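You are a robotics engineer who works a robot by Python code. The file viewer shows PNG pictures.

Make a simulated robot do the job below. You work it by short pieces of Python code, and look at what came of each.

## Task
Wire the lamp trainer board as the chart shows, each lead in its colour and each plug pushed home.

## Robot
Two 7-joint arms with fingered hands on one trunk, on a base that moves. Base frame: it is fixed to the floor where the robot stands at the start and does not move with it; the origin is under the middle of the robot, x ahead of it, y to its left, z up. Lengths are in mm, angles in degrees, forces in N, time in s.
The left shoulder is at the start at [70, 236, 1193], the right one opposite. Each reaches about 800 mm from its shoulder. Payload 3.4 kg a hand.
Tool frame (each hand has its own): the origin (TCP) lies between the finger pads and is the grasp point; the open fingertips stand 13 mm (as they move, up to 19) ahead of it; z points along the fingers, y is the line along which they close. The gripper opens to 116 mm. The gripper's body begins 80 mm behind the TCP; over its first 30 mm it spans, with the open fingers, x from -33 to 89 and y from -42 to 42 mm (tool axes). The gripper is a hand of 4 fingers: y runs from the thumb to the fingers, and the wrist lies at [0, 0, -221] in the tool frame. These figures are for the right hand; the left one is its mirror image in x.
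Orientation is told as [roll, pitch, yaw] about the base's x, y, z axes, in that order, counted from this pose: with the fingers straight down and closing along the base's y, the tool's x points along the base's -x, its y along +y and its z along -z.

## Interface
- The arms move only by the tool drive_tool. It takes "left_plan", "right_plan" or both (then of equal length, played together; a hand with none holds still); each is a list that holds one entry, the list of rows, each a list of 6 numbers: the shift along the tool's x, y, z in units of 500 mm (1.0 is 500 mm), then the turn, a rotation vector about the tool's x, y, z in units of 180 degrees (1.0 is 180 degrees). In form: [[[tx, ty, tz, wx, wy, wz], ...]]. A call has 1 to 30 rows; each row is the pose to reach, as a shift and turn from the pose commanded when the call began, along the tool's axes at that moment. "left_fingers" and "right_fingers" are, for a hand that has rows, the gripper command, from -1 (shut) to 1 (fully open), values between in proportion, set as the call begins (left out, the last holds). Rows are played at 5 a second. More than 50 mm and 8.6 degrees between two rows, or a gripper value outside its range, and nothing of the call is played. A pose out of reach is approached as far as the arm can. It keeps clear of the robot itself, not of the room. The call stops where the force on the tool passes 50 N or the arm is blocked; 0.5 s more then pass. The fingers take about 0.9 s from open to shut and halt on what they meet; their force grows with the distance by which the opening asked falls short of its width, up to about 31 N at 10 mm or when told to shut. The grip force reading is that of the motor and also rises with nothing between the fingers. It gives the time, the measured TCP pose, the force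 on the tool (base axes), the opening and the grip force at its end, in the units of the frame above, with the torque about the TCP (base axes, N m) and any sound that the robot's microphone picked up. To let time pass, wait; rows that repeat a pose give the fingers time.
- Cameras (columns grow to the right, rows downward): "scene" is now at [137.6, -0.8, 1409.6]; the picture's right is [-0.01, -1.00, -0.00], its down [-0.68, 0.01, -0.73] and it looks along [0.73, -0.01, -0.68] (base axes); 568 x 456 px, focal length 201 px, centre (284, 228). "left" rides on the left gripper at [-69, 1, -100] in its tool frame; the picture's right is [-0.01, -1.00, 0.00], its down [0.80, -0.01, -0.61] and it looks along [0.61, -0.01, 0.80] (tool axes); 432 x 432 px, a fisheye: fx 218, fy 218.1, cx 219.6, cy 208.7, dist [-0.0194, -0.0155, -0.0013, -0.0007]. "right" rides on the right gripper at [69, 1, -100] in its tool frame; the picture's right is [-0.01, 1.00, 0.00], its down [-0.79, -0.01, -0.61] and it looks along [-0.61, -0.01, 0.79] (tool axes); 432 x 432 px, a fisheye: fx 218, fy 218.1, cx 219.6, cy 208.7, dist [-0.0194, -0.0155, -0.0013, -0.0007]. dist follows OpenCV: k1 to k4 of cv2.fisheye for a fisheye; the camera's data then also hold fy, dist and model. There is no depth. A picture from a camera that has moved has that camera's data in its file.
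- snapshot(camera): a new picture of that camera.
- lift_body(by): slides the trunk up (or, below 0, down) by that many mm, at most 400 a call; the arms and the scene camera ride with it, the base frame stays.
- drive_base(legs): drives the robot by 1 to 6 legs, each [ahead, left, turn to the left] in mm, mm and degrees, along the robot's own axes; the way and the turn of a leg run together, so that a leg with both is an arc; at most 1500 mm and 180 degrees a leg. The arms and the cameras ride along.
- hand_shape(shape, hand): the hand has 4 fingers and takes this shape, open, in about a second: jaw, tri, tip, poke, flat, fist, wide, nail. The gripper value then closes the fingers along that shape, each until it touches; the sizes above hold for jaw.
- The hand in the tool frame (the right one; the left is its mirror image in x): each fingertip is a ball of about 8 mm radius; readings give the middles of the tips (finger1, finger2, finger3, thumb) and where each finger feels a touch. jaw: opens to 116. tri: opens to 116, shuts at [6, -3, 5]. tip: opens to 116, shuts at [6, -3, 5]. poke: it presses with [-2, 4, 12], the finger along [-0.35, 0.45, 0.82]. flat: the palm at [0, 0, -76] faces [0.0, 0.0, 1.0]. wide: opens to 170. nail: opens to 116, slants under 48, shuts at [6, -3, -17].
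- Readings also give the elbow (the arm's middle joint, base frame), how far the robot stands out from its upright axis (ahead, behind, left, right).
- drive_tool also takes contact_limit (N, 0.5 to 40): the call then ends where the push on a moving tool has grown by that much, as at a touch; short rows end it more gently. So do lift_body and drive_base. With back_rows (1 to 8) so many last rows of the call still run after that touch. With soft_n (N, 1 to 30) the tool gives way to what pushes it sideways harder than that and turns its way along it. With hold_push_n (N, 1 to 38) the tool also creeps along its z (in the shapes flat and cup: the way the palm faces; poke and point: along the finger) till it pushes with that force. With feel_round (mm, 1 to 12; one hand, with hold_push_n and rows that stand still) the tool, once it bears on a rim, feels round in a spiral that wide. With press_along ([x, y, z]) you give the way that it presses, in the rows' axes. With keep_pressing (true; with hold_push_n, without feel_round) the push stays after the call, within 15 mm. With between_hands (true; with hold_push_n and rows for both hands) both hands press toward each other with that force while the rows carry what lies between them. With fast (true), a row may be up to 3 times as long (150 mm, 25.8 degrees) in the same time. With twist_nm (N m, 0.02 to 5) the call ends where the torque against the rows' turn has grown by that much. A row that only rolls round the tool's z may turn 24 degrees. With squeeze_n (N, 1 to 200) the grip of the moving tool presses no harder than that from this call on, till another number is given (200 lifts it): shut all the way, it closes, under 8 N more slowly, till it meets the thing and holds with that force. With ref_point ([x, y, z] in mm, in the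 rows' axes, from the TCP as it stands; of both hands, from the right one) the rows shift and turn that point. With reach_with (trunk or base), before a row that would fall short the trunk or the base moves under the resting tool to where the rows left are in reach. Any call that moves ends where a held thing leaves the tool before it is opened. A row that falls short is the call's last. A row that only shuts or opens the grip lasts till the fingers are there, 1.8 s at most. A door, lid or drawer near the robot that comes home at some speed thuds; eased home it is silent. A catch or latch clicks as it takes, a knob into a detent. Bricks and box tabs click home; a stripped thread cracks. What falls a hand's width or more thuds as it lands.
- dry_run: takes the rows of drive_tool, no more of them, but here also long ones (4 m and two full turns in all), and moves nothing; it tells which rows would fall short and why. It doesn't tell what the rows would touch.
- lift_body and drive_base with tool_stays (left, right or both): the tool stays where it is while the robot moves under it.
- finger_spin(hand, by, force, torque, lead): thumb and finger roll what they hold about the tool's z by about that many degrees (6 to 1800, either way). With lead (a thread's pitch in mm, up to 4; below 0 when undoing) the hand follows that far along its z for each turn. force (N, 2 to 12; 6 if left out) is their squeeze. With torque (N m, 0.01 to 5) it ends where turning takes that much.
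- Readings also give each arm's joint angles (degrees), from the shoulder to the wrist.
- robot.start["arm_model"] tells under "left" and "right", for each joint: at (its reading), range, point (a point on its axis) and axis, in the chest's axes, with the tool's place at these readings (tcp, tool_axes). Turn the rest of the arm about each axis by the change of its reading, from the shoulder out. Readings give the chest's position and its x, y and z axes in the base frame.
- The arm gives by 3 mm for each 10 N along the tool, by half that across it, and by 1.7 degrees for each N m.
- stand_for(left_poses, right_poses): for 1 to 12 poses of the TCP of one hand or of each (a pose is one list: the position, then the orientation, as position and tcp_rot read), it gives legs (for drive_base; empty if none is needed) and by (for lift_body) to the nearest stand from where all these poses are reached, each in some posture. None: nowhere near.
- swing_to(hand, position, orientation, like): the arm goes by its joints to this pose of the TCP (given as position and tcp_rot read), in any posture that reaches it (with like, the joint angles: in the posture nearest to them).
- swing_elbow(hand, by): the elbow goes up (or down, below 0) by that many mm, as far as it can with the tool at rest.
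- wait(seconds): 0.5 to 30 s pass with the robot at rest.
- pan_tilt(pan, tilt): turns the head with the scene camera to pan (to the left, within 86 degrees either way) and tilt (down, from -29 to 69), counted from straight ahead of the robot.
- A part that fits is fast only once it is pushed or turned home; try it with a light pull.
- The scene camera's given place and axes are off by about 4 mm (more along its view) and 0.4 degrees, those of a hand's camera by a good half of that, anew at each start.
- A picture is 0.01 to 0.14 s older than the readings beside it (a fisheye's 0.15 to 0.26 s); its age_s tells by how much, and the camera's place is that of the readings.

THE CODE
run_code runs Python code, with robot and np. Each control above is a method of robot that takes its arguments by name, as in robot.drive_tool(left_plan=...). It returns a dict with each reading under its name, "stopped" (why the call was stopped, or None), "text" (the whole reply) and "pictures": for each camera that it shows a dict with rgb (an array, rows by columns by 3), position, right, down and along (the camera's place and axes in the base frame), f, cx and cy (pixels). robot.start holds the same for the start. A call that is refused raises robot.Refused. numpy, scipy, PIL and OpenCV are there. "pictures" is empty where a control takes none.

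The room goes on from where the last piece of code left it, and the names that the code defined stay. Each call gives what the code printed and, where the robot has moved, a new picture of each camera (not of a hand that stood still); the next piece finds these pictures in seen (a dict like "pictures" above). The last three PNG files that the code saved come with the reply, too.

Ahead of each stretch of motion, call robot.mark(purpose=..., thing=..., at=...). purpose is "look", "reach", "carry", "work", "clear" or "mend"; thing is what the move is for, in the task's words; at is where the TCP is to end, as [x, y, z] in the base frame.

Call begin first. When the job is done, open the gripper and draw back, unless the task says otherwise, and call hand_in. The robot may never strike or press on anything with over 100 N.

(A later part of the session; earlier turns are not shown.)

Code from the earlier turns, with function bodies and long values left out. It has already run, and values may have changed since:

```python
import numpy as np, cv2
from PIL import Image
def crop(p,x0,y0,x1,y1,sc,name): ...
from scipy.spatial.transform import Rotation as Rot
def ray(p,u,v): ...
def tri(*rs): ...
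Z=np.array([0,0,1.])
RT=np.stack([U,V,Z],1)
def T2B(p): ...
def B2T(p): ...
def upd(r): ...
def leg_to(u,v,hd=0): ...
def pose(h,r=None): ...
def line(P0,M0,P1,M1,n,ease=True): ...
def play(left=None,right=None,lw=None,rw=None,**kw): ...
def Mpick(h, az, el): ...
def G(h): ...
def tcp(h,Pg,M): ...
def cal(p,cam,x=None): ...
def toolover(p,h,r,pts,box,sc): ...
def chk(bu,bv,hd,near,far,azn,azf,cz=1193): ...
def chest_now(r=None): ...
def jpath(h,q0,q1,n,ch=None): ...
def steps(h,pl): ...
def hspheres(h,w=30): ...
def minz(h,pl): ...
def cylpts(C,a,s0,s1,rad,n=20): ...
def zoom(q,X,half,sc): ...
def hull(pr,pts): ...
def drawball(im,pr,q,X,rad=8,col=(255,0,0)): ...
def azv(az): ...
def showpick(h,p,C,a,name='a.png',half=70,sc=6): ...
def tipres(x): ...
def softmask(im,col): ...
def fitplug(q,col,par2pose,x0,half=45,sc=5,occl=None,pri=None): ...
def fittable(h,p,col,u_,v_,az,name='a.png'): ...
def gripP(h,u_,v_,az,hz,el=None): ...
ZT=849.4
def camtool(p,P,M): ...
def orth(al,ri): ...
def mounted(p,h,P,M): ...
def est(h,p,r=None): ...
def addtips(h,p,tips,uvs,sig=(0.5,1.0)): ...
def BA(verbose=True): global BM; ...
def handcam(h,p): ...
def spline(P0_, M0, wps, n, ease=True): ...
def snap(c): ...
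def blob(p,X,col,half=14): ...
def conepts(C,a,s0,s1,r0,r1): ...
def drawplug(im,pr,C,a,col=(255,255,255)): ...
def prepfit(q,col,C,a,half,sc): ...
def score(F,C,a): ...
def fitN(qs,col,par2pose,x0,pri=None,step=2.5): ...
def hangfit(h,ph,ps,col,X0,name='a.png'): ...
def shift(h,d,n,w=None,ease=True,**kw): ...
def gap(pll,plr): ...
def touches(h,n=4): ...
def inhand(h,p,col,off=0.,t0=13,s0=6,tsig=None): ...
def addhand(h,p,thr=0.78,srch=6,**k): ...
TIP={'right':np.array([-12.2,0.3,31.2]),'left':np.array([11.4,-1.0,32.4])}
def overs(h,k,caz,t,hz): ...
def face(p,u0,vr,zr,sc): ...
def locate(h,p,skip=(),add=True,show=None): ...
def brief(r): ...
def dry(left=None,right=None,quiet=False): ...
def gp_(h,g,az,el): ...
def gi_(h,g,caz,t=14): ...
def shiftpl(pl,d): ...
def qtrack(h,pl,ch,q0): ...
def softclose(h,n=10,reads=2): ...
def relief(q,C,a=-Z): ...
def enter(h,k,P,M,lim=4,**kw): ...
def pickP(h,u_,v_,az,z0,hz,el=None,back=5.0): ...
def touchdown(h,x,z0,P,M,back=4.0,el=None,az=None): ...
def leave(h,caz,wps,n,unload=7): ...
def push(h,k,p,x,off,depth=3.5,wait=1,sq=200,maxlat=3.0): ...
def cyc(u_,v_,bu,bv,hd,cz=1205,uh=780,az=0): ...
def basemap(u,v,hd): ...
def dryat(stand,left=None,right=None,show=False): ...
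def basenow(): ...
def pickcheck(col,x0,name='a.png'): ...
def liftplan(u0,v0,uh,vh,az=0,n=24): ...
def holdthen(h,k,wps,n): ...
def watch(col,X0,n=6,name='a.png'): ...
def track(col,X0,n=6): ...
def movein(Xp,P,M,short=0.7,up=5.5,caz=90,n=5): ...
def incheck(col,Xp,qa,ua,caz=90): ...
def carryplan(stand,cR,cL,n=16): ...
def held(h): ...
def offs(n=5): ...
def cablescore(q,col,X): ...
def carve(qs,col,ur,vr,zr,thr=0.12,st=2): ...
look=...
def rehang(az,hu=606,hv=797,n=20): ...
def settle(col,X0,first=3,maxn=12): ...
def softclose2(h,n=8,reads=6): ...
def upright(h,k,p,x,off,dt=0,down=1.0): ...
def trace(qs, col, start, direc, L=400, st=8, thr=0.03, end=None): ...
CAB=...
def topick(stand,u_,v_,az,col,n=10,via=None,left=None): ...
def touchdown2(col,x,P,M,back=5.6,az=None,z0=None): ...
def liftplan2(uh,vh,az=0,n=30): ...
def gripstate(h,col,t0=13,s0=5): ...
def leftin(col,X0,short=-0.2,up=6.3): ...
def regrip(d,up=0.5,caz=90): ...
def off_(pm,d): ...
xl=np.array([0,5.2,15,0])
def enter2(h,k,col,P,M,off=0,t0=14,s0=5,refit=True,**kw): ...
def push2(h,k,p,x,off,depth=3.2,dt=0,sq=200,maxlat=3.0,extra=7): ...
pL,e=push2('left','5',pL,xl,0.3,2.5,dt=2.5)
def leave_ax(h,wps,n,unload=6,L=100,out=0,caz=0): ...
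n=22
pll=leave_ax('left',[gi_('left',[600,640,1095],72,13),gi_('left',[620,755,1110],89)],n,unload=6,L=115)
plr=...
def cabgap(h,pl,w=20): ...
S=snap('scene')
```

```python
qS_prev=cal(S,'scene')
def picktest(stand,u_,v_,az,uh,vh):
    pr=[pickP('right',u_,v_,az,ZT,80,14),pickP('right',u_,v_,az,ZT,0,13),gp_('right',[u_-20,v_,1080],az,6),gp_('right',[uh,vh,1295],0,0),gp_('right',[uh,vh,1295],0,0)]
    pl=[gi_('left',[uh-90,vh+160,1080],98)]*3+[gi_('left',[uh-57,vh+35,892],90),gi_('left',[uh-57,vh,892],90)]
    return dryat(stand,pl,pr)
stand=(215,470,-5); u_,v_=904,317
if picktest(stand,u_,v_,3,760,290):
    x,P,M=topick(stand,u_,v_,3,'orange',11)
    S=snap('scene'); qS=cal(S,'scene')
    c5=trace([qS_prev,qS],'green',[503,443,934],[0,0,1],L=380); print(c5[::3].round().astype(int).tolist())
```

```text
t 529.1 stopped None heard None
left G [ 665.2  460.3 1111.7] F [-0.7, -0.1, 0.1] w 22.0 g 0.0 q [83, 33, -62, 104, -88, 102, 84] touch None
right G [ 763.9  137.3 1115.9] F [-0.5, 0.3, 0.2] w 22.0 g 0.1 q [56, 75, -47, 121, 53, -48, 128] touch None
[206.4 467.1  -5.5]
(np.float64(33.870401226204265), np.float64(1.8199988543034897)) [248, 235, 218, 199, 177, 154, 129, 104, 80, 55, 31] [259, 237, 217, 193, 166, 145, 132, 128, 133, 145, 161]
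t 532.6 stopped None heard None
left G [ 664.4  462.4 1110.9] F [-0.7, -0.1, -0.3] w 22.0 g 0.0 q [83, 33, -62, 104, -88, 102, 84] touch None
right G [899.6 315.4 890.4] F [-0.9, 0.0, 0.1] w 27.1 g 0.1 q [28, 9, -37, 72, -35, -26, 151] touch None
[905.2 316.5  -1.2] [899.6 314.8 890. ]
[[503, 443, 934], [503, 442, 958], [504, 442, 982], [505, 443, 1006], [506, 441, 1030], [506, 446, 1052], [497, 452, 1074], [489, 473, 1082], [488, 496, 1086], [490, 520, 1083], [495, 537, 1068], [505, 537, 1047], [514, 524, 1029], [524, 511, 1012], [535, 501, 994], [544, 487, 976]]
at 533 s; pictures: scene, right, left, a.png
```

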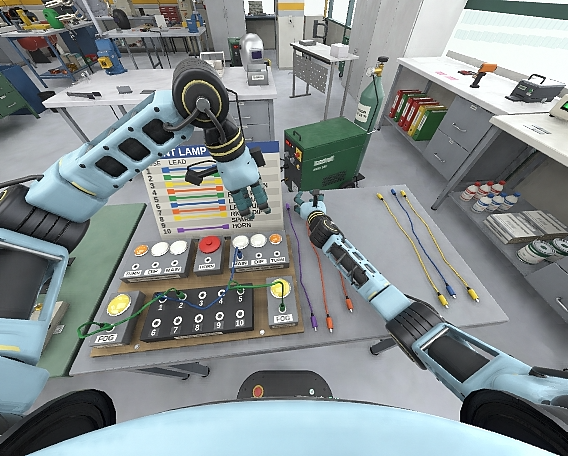

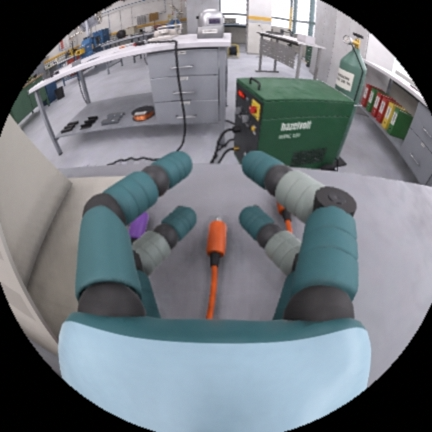

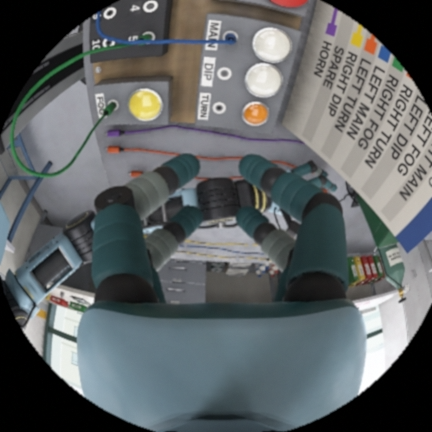

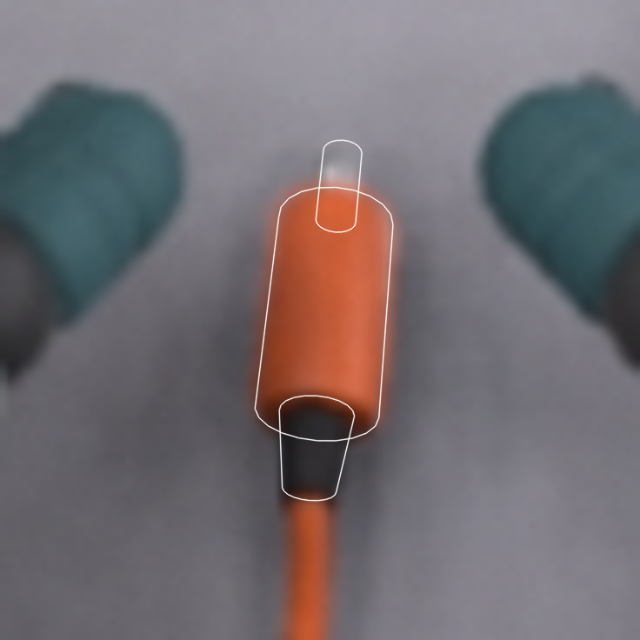

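```python
pLx=snap('left'); qLx=handcam('left',pLx)[0]
c5=trace([qS,qLx,qS_prev],'green',[503,443,934],[0,0,1],L=384); print(c5[::3].round().astype(int).tolist()); CAB['green5']=c5
xx=touchdown2('orange',x,P,M,back=4.8,az=0)
if 3.5<xx[1]<7.4 and abs(xx[0])<3:
    offR=softclose2('right',10,4)
    p=snap('right'); xr,tipr,a,im=inhand('right',p,'orange',offR or 0,13,5,3); print(xr,tipr); Image.fromarray(im).save('b.png')
```

```text
[[503, 443, 934], [504, 442, 958], [505, 442, 982], [508, 441, 1006], [507, 441, 1030], [505, 444, 1053], [497, 454, 1073], [487, 473, 1084], [485, 495, 1090], [490, 518, 1085], [494, 536, 1070], [505, 540, 1049], [519, 546, 1031], [534, 552, 1014], [547, 550, 994], [554, 548, 971], [551, 542, 948]]
t 533.8 stopped None heard None
left G [ 664.3  462.7 1110.9] F [-0.5, 0.4, 0.0] w 22.0 g 0.0 q [83, 33, -62, 104, -88, 102, 84] touch None
right G [899.7 318.8 862.2] F [0.3, 0.0, 0.3] w 27.1 g 0.0 q [24, -1, -26, 65, -51, -20, 153] touch None
at 6 mm: plug [904.4 318.   -1.1] corr [-0.9 -1.   0. ] height 5.7
t 535.4 stopped stopped in row 6 (right hand): the force on the tool changed by as much as was asked; the commanded pose now lies on the row's line, as far along as the tool got heard None
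left G [ 664.3  462.6 1110.9] F [-0.4, 0.2, -0.2] w 22.0 g 0.0 q [83, 33, -62, 104, -88, 102, 84] touch None
right G [898.8 317.6 856.9] F [-0.4, -0.5, 2.0] w 26.4 g 0.1 q [23, -4, -21, 64, -53, -18, 150] touch [None, [-24.5, 20.1, 6.6], [-25.0, -20.6, 6.8], None]
in hand [ 0.2  7.2 13.6  1.5]
grip 9.5 per read [-0.5, -1.0, 0.3, 1.2, -0.7] off -0.17 tips x 19.02
[ 0.4  6.3 13.9  0.5] [-12.2   0.7  32. ]
at 539 s; pictures: scene, right, a.png, b.png
```

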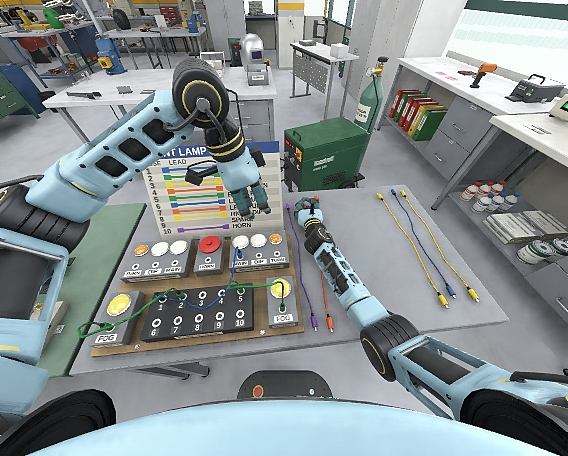

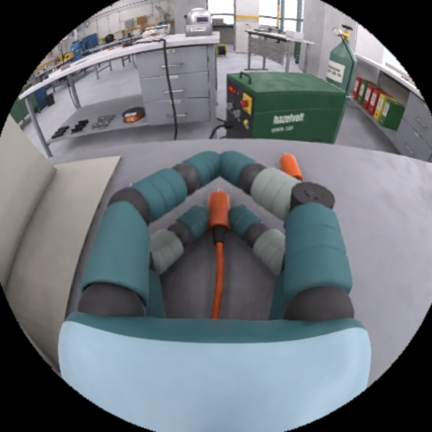

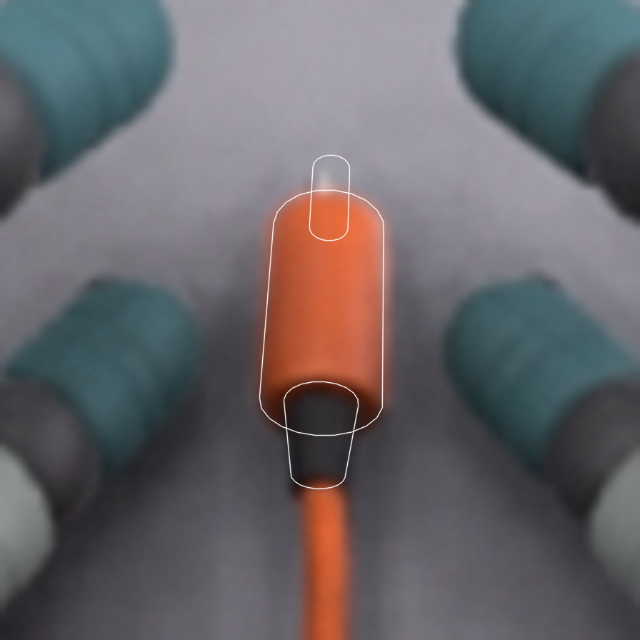

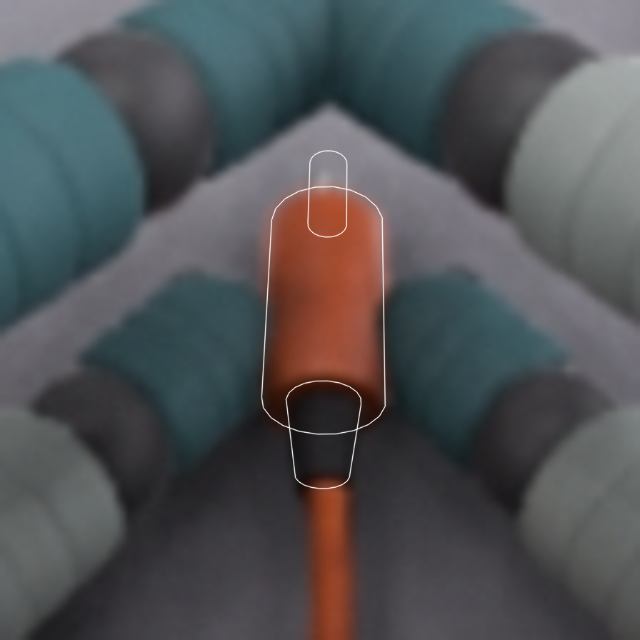

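```python
def lift1(u1,v1,z1=1258,az=0,n=18):
    from scipy.interpolate import PchipInterpolator as PI
    P,M=pose('right'); g0=B2T(P+M@G('right'))
    tt=np.array([0,2,7,12,15.5,18])/18
    zz=[g0[2],g0[2]+22,1030,1180,z1-16,z1]
    uu=[g0[0]+(u1-g0[0])*a for a in(0,0,0.25,0.7,0.96,1)]
    vv=[g0[1]+(v1-g0[1])*a for a in(0,0,0.45,0.9,1,1)]
    f=PI(tt,np.c_[uu,vv,zz]); M1=Mpick('right',az,0); rv=Rot.from_matrix(M.T@M1).as_rotvec(); out=[]
    for t in np.arange(1,n+1)/n:
        a=np.clip((t-0.1)/0.75,0,1); m=M@Rot.from_rotvec(rv*a).as_matrix(); out.append((tcp('right',T2B(f(t)),m),m))
    return out
plr=lift1(800,290)
pll=holdthen('left',8,[gi_('left',[685,415,1020],94)],18)
print(steps('right',plr),steps('left',pll),gap(pll,plr)[0],cabgap('right',plr)['green5'])
robot.mark(purpose="carry",thing="orange lead",at=list(plr[-1][0]))
if dry(pll,plr):
    r=play(left=pll,right=plr,lw=30); upd(robot.wait(seconds=1))
    S=snap('scene'); crop(S,260,200,380,330,7,'a.png'); ph=snap('left'); crop(ph,60,120,380,330,3,'b.png')
```

```text
(np.float64(35.854368199632596), np.float64(0.9407697838133119)) (np.float64(11.769521977256456), np.float64(0.3659568857029355)) [173, 163, 151, 135, 119, 107, 101, 101, 104, 106, 113, 119, 123, 123, 122, 118, 115, 112] [167, 166, 164, 158, 154, 152, 151, 154, 159, 167, 177, 186, 194, 202, 208, 213, 218, 221]
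t 543.3 stopped None heard None
left G [ 684.6  415.5 1020. ] F [-0.4, -0.3, -0.5] w 30.8 g 0.1 q [76, 26, -70, 97, -98, 92, 78] touch None
right G [ 801.3  290.2 1258.3] F [0.3, 0.0, -0.4] w 1.5 g 9.9 q [42, 11, -25, 122, -6, -72, 116] touch [None, [-18.2, 6.6, 3.8], [-19.1, -7.5, 3.3], None]
at 546 s; pictures: scene, right, left, a.png, b.png
```

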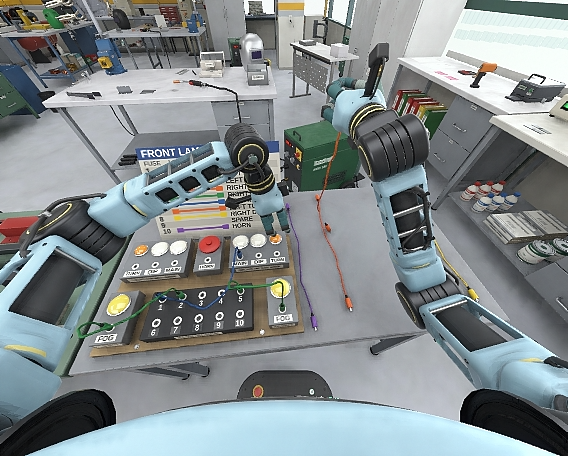

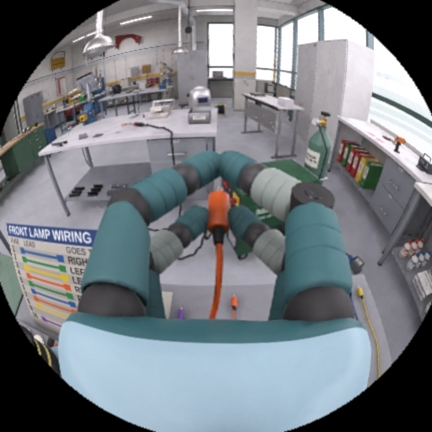

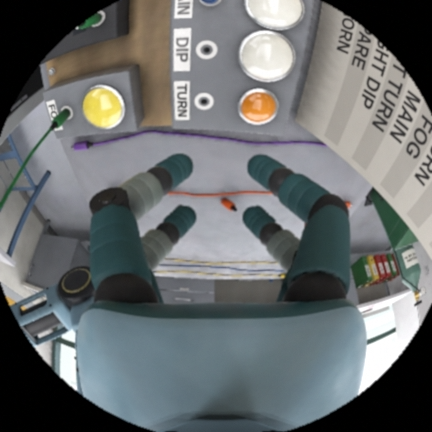

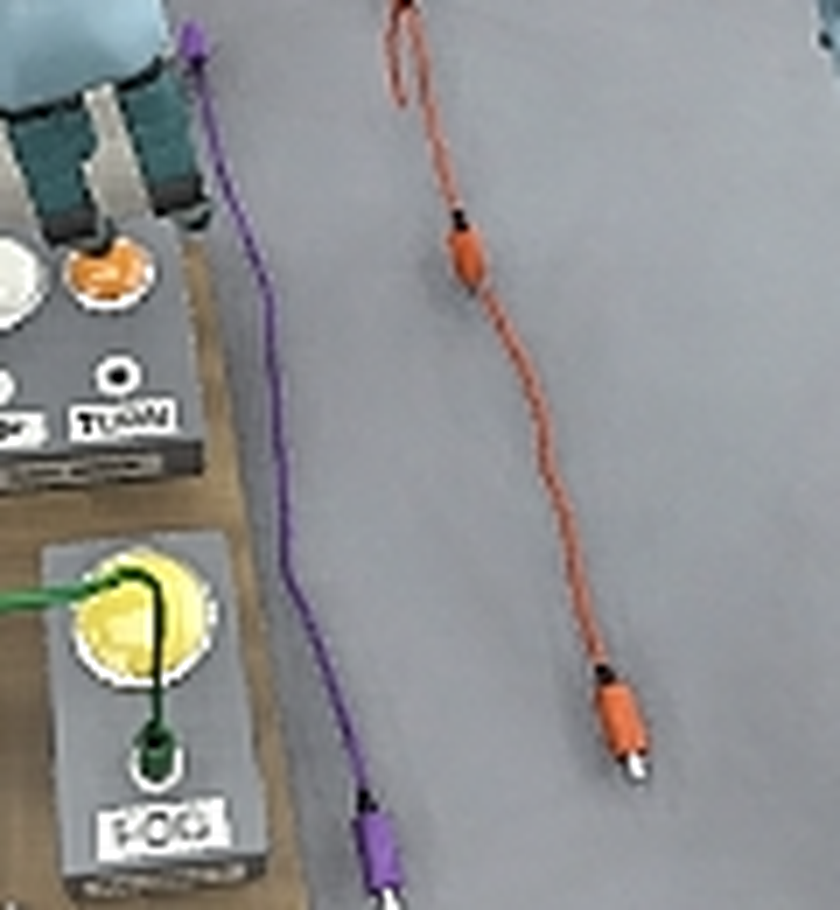

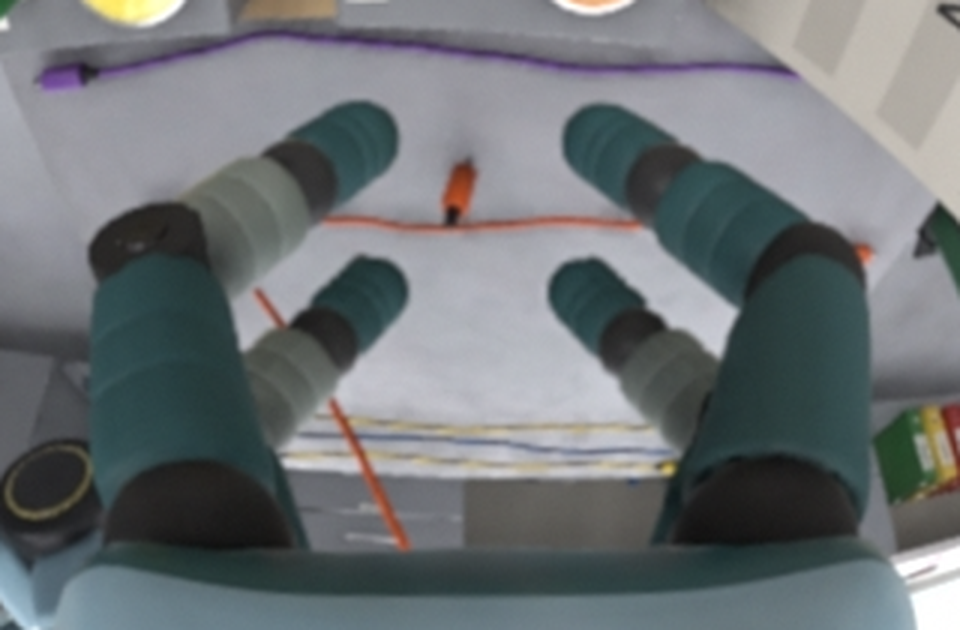

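```python
for i in range(3):
    upd(robot.wait(seconds=2)); ph=snap('left'); q,P,M=handcam('left',ph); b=blob(q,T2B([730,290,865]),'orange',60); print(b)
S=snap('scene'); crop(S,260,170,380,300,7,'a.png'); crop(ph,60,120,380,330,3,'b.png')
```

```text
[231.5 203.1]
[209.2 197.7]
[258.2 188. ]
at 559 s; pictures: scene, a.png, b.png
```

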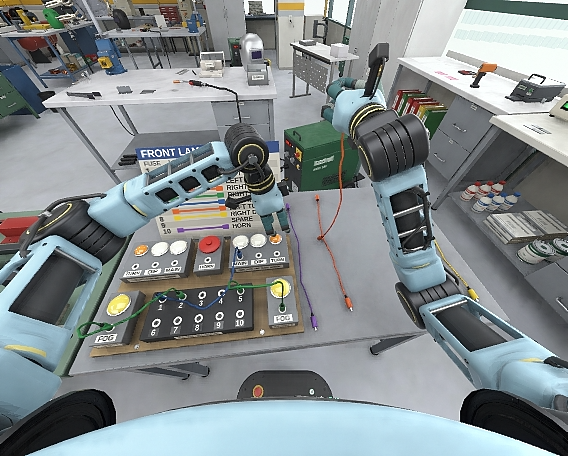

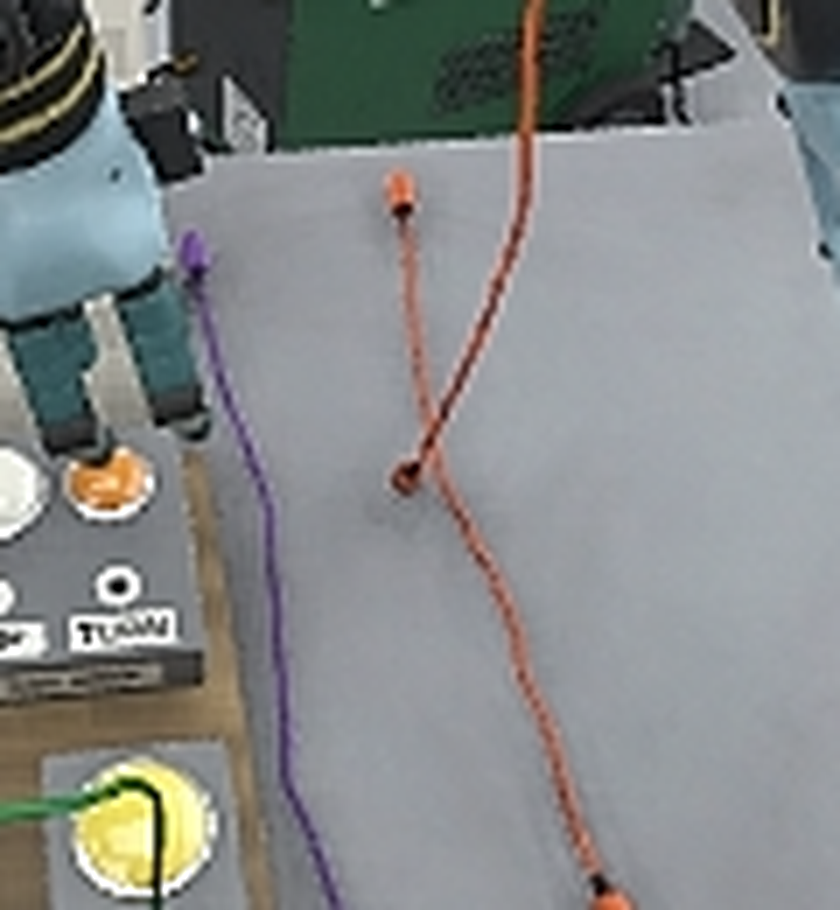

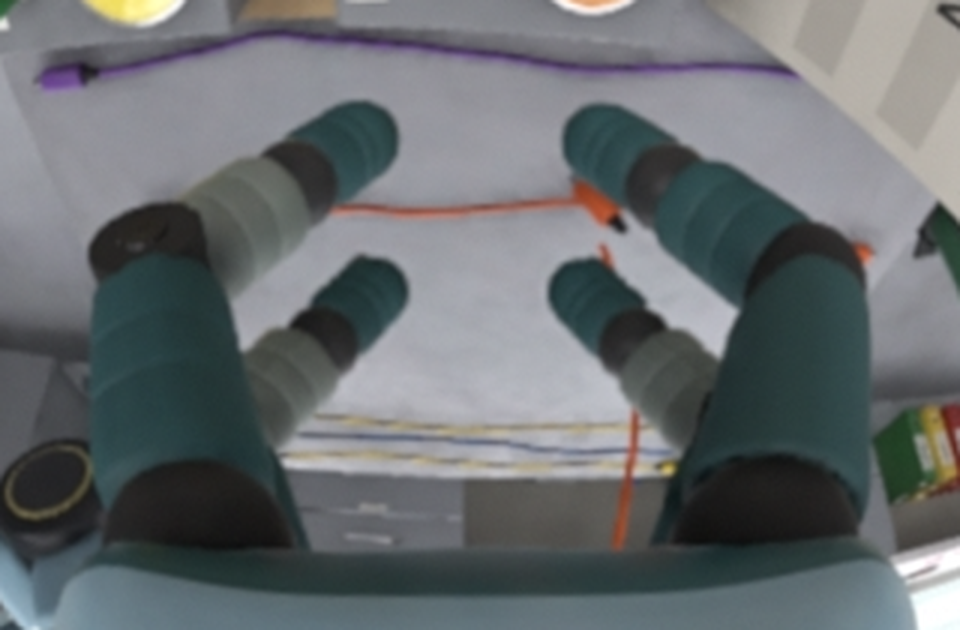

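```python
plr=line(*pose('right'),*gp_('right',[765,285,1298],0,0),5)
if dry(None,plr):
    r=play(right=plr)
    for i in range(2):
        upd(robot.wait(seconds=20)); xr=gripstate('right','orange')
    X0=T2B([708,285,890])
    for i in range(4):
        ph=snap('left'); q,P,M=handcam('left',ph); print(blob(q,X0,'orange',40)); upd(robot.wait(seconds=0.5))
    S=snap('scene'); crop(S,260,170,380,300,7,'a.png'); crop(ph,60,120,380,330,3,'b.png')
```

```text
t 561.0 stopped None heard None
left G [ 684.6  415.5 1020. ] F [1.1, 0.1, -0.7] w 30.8 g 0.1 q [76, 26, -70, 97, -98, 92, 78] touch None
right G [ 766.1  285.  1295.5] F [0.4, 0.9, 0.4] w 1.5 g 9.7 q [46, 11, -23, 129, -3, -82, 114] touch [None, [-17.7, 6.6, 4.1], [-19.1, -7.0, 3.4], None]
right 581.4 [ 0.2  6.2 18.1 -0.2] [None, [-17.8, 6.7, 3.8], [-18.5, -7.1, 3.1], None]
right 601.4 [ 0.3  6.2 18.1 -0.1] [None, [-18.4, 6.7, 4.2], [-19.1, -7.3, 3.9], None]
[225.5 203.5]
[225.5 203.5]
[225.4 203.5]
[225.5 203.6]
at 603 s; pictures: scene, right, a.png, b.png
```

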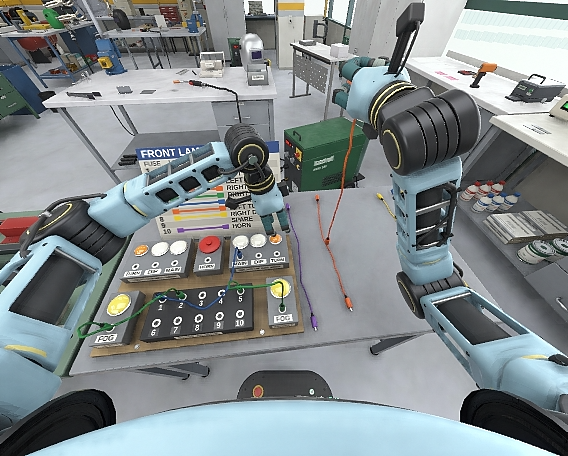

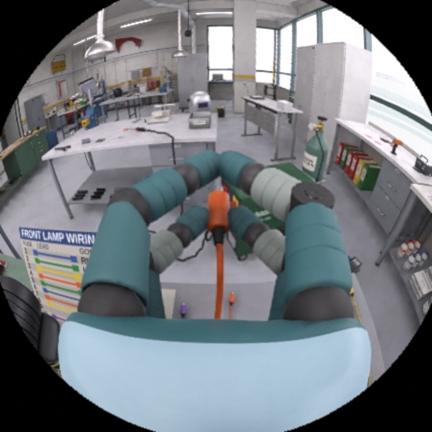

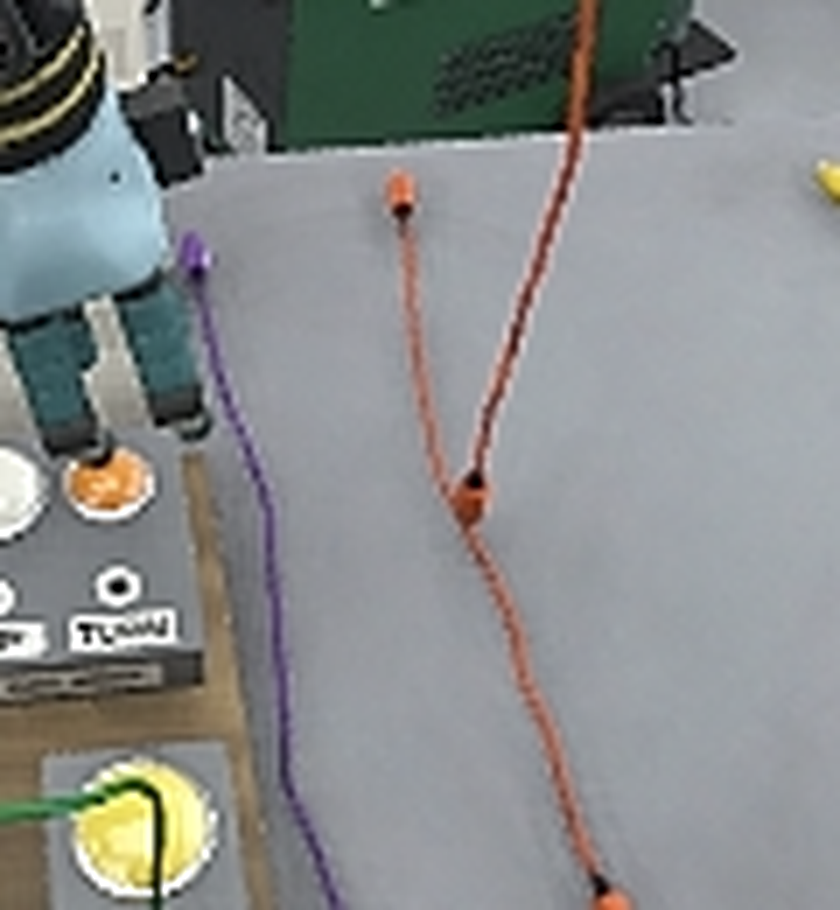

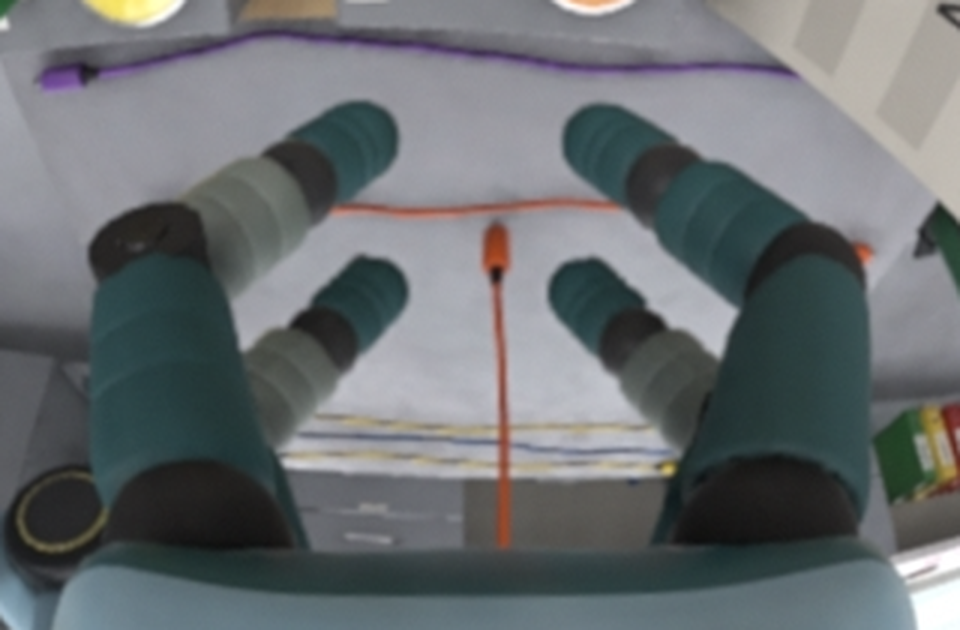

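```python
qa,P,M=handcam('left',ph); qs=cal(S,'scene')
Xb,e=tri(ray(qa,*blob(qa,X0,'orange',30)),ray(qs,*blob(qs,X0,'orange',10))); print(B2T(Xb),e); g=B2T(Xb)
pll=spline(*pose('left'),[gi_('left',[g[0]-4,g[1]+65,g[2]+48],91),gi_('left',[g[0],g[1]+32,g[2]+7],90)],8)
robot.mark(purpose="reach",thing="the lead's other plug",at=list(gi_('left',[g[0],g[1],g[2]+6],90)[0]))
if dry(pll):
    r=play(left=pll); X0=Xb
    Xb,X,P,M,qa,ua=leftin('orange',X0)
```

```text
[704.4 277.8 890.9] [0.8, 0.8]
t 605.6 stopped None heard None
left G [705.9 309.5 898.8] F [-0.2, 0.1, -0.5] w 30.8 g 0.0 q [70, 3, -79, 66, -107, 78, 66] touch None
right G [ 764.5  283.9 1296.3] F [0.4, 0.4, -0.9] w 1.5 g 9.8 q [46, 11, -23, 129, -3, -82, 114] touch [None, [-17.4, 7.3, 4.3], [-18.7, -6.7, 4.4], None]
[217.5, 232.3] [217.4, 232.3] [217.4, 232.5] 
blob [704.7 276.6 889.2] [0.4, 0.4] fit [704.8 275.4 890.1] grip now [706.4 308.1 898.8]
at 607 s; pictures: scene, right, left, b.png
```

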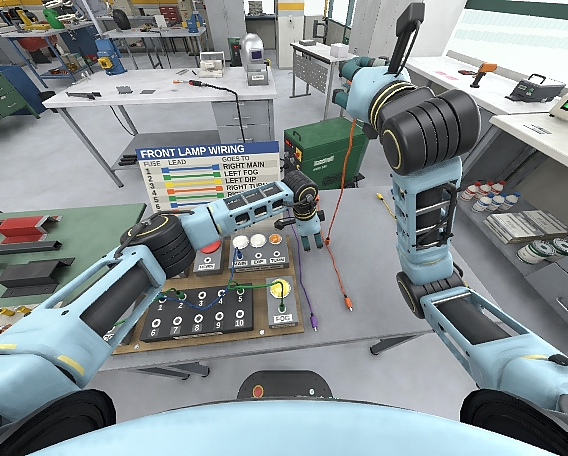

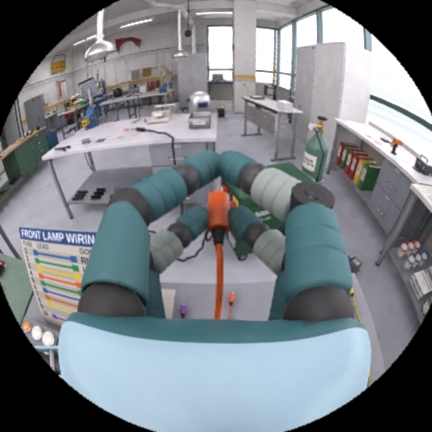

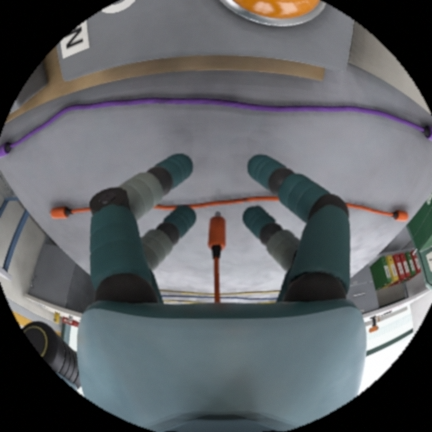

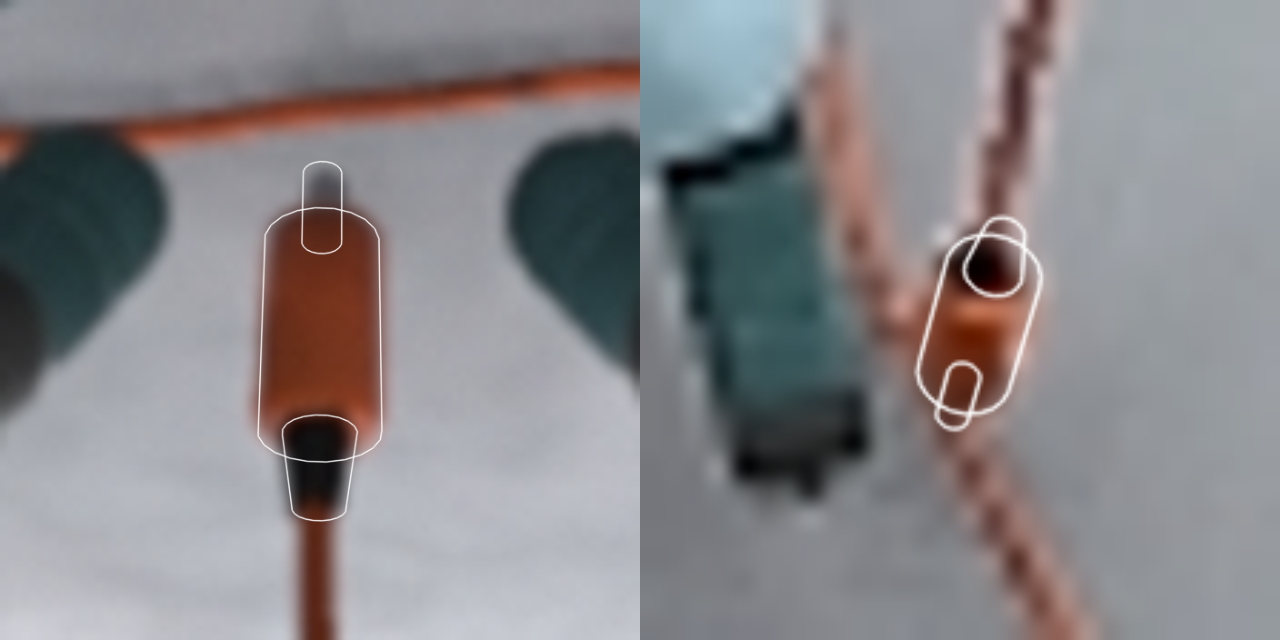

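```python
XP=Xb*[1,1,0]+Z*(0.6*Xb[2]+0.4*X[2])
r=movein(XP,P,M,short=0.3,up=6.0,n=4); upd(robot.wait(seconds=0.5)); incheck('orange',XP,qa,ua)
```

```text
t 608.5 stopped None heard None
left G [703.  277.6 894. ] F [0.3, 0.4, -0.2] w 30.8 g 0.2 q [70, -5, -80, 57, -107, 76, 66] touch None
right G [ 764.6  283.7 1296.3] F [0.0, -0.3, -0.2] w 1.5 g 9.5 q [46, 11, -23, 129, -3, -82, 114] touch [None, [-17.9, 7.2, 3.8], [-18.4, -6.9, 3.7], None]
sleeve px [222.3 231.6] tri [704.6 287.1 895.2] toward cam 10.4 side -1.5 s -0.4 grip [703.1 276.6 894.8]
 at known height: toward cam 1.7 s 5.2
 size fit: toward cam -6.1 s 9.7
at 609 s; pictures: scene, left, a.png
```

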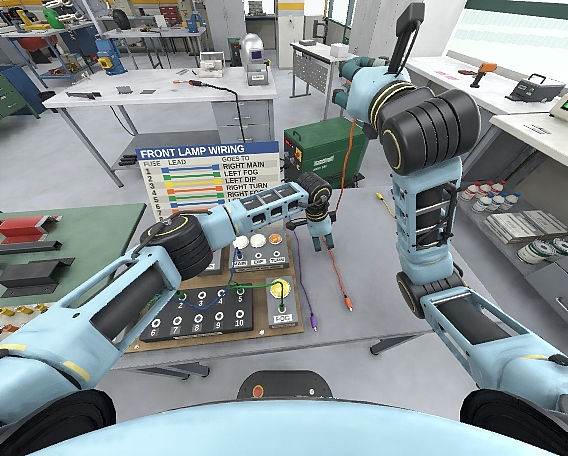

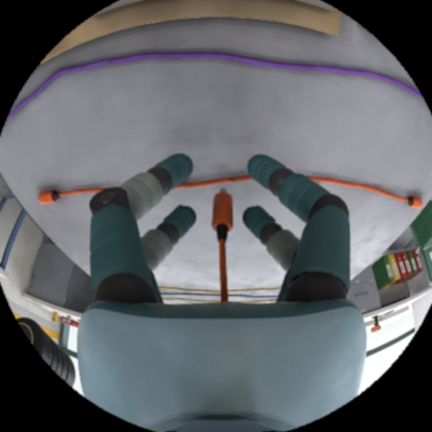

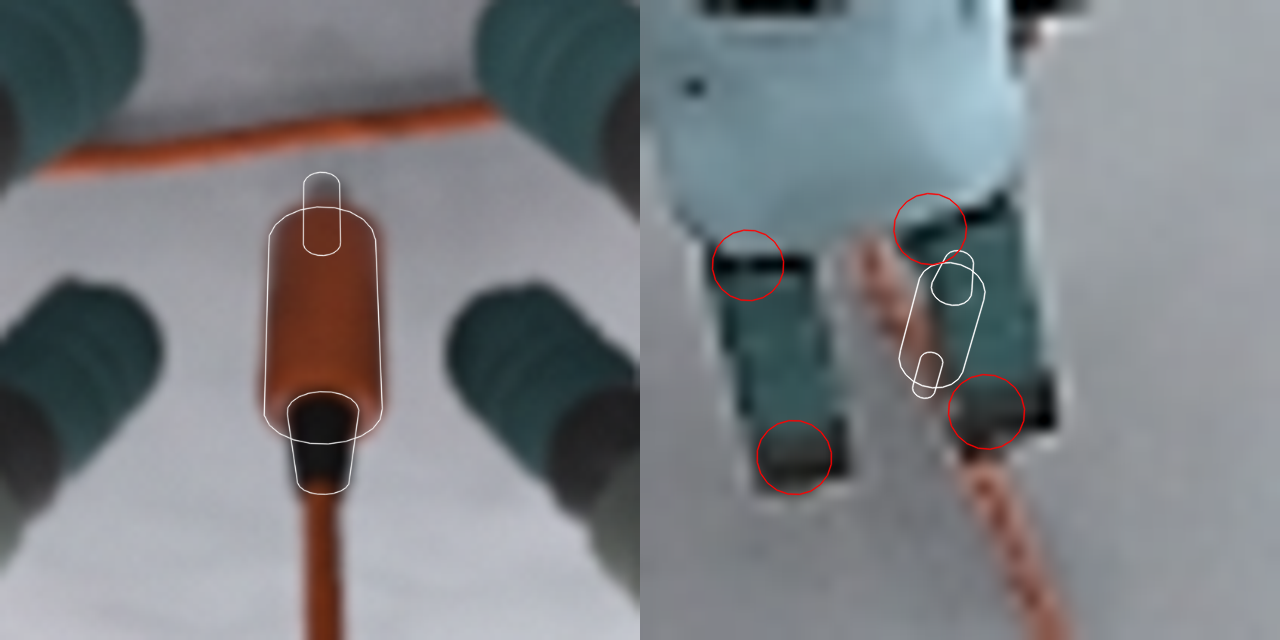

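```python
offL=softclose2('left',8,7)
p=snap('left'); xl,tipl,a,im=inhand('left',p,'orange',offL or 0,14,5,3); print(xl,tipl); Image.fromarray(im).save('a.png')
```

```text
grip 7.9 per read [0.4, 1.4, 0.6, 0.4, 0.7, 0.7, 0.3, -0.7] off 0.49 tips x 19.4
[-0.2  4.1 13.2 -1.2] [12.4 -0.8 29.8]
at 615 s; pictures: scene, left, a.png
```

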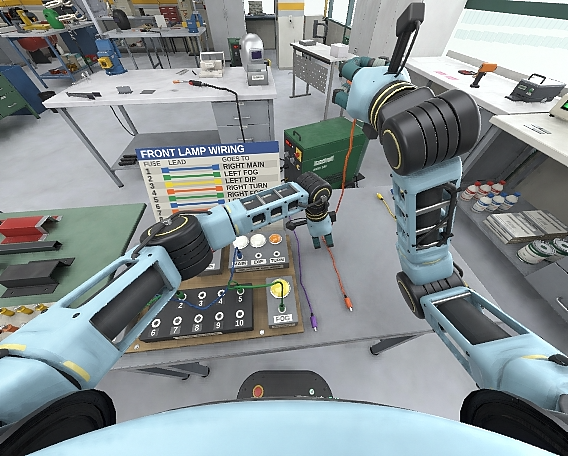

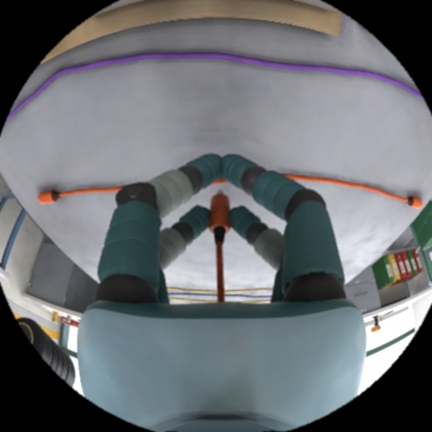

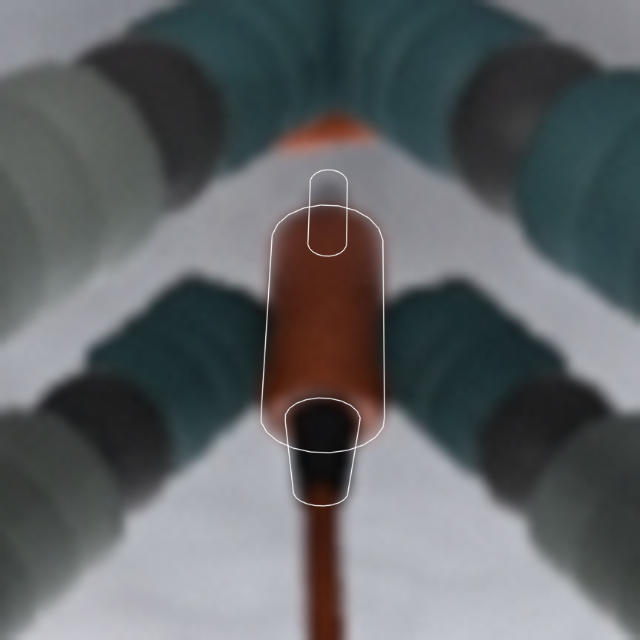

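```python
TIP['left']=tipl; TIP['right']=np.array([-10.5,0.2,31.3])
CAB['green5']=np.vstack([c5[:-2],[[558,548,950],[560,548,934]]])
def cazscan(h,k,cazs,t=12):
    for caz in cazs:
        g=cabgap(h,[overs(h,k,caz,t,hz) for hz in(120,90,60,30,0,-10)],14); print(caz,{k_:(min(v),v[-1]) for k_,v in g.items()})
cazscan('left','4',(40,55,70,85,100))
stand=(165,795,0); f,finv=basemap(*stand)
cR=gi_('right',[665,410,1050],-48,13); cL=gi_('left',[595,625,1065],68,14)
pll,plr=carryplan(stand,cR,cL,18)
print([B2T(f(*c_)[0]+f(*c_)[1]@G(h)) for h,c_ in(('right',cR),('left',cL))],steps('right',plr),steps('left',pll),gap(pll,plr))
seqR=[f(*a) for a in(cR,overs('right','RT',-52,12,60),overs('right','RT',-52,12,-10),overs('right','RT',-54,12,-10))]
seqL=[f(*a) for a in(cL,overs('left','4',65,13,60),overs('left','4',65,13,-10),overs('left','4',65,13,-10))]
print(dry(pll+seqL,plr+seqR))
```

```text
40 {'green2': (27, 28), 'blue1': (11, 15), 'green5': (28, 28)}
55 {'green2': (20, 22), 'blue1': (11, 11), 'green5': (33, 34)}
70 {'green2': (14, 14), 'blue1': (5, 5), 'green5': (37, 40)}
85 {'green2': (13, 13), 'blue1': (-3, -3), 'green5': (38, 43)}
100 {'green2': (0, 0), 'blue1': (-10, -10), 'green5': (34, 42)}
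[array([ 667.2,   35.9, 1050. ]), array([ 618.2,  256.6, 1065. ])] (np.float64(31.70763381874538), np.float64(7.1755664327554385)) (np.float64(14.246300066064997), np.float64(1.763895641873601)) ([119, 110, 103, 99, 98, 101, 108, 118, 131, 144, 156, 160, 164, 167, 170, 175, 181, 187], [390, 371, 351, 331, 311, 291, 274, 258, 245, 234, 226, 221, 219, 218, 219, 221, 224, 227])
True
at 615 s; pictures: scene
```

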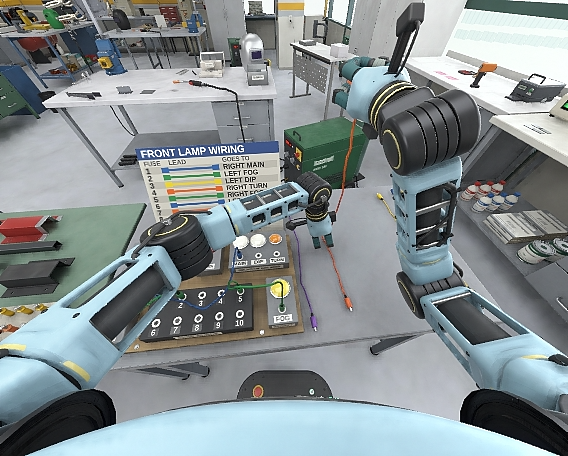

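```python
robot.mark(purpose="carry",thing="orange lead to fuse 4 and RIGHT TURN",at=list(overs('right','RT',-52,12,20)[0]))
r=play(left=pll,right=plr)
if held('left') and held('right'):
    r=upd(robot.drive_base(legs=[leg_to(*stand)])); brief(r); print(basenow())
o=offs(4)
pL,xl,PL,ML,im=look('left','orange',o['left'],13,5)
pR,xr,PR,MR,im2=look('right','orange',o['right'],16,6); Image.fromarray(np.vstack([im,im2])).save('b.png')
S=snap('scene'); crop(S,230,130,480,330,5,'t.png')
```

```text
t 619.6 stopped None heard None
left G [ 617.6  258.4 1068.1] F [-0.7, -0.2, -0.2] w 3.6 g 7.9 q [85, -7, -70, 69, -94, 96, 53] touch [None, [19.6, 7.0, 3.7], [19.1, -6.9, 4.6], None]
right G [ 666.7   37.2 1050.3] F [-0.4, -0.3, 0.0] w 1.5 g 10.3 q [73, 53, -51, 68, 82, -116, 150] touch [None, [-18.1, 7.2, 3.7], [-19.0, -6.1, 3.8], None]
t 622.3 stopped None heard None
left G [ 594.2  619.  1066.9] F [0.1, 0.1, -0.8] w 3.6 g 8.3 q [85, -7, -70, 69, -94, 96, 53] touch [None, [19.7, 7.0, 3.5], [19.6, -7.3, 4.6], None]
right G [ 664.   403.9 1051.9] F [0.5, 0.6, -0.6] w 1.5 g 10.0 q [73, 53, -51, 68, 82, -116, 150] touch [None, [-17.5, 6.4, 3.6], [-19.0, -6.7, 4.4], None]
[169.7 788.7  -0.2]
left mean [18.86, 7.01, 4.21] off 0.3
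right mean [18.69, 6.92, 3.89] off 0.7
left x [-0.3  4.2 13.9 -1.6] tip [12.3 -1.1 29.9]
rings ['6', '7', '3', '8', '4', '9', 'H'] corr [-0.4  0.1  0.2] [0.01, 0.02, -0.01] rms px 0.1
right x [ 0.2  5.3 18.2  1.1] tip [-9.7  0.7 30.2]
rings ['RD', 'RT'] corr [-1.5 -1.1 -0.3] [-0.02, 0.05, 0.03] rms px 0.06
at 625 s; pictures: scene, right, left, b.png, t.png
```

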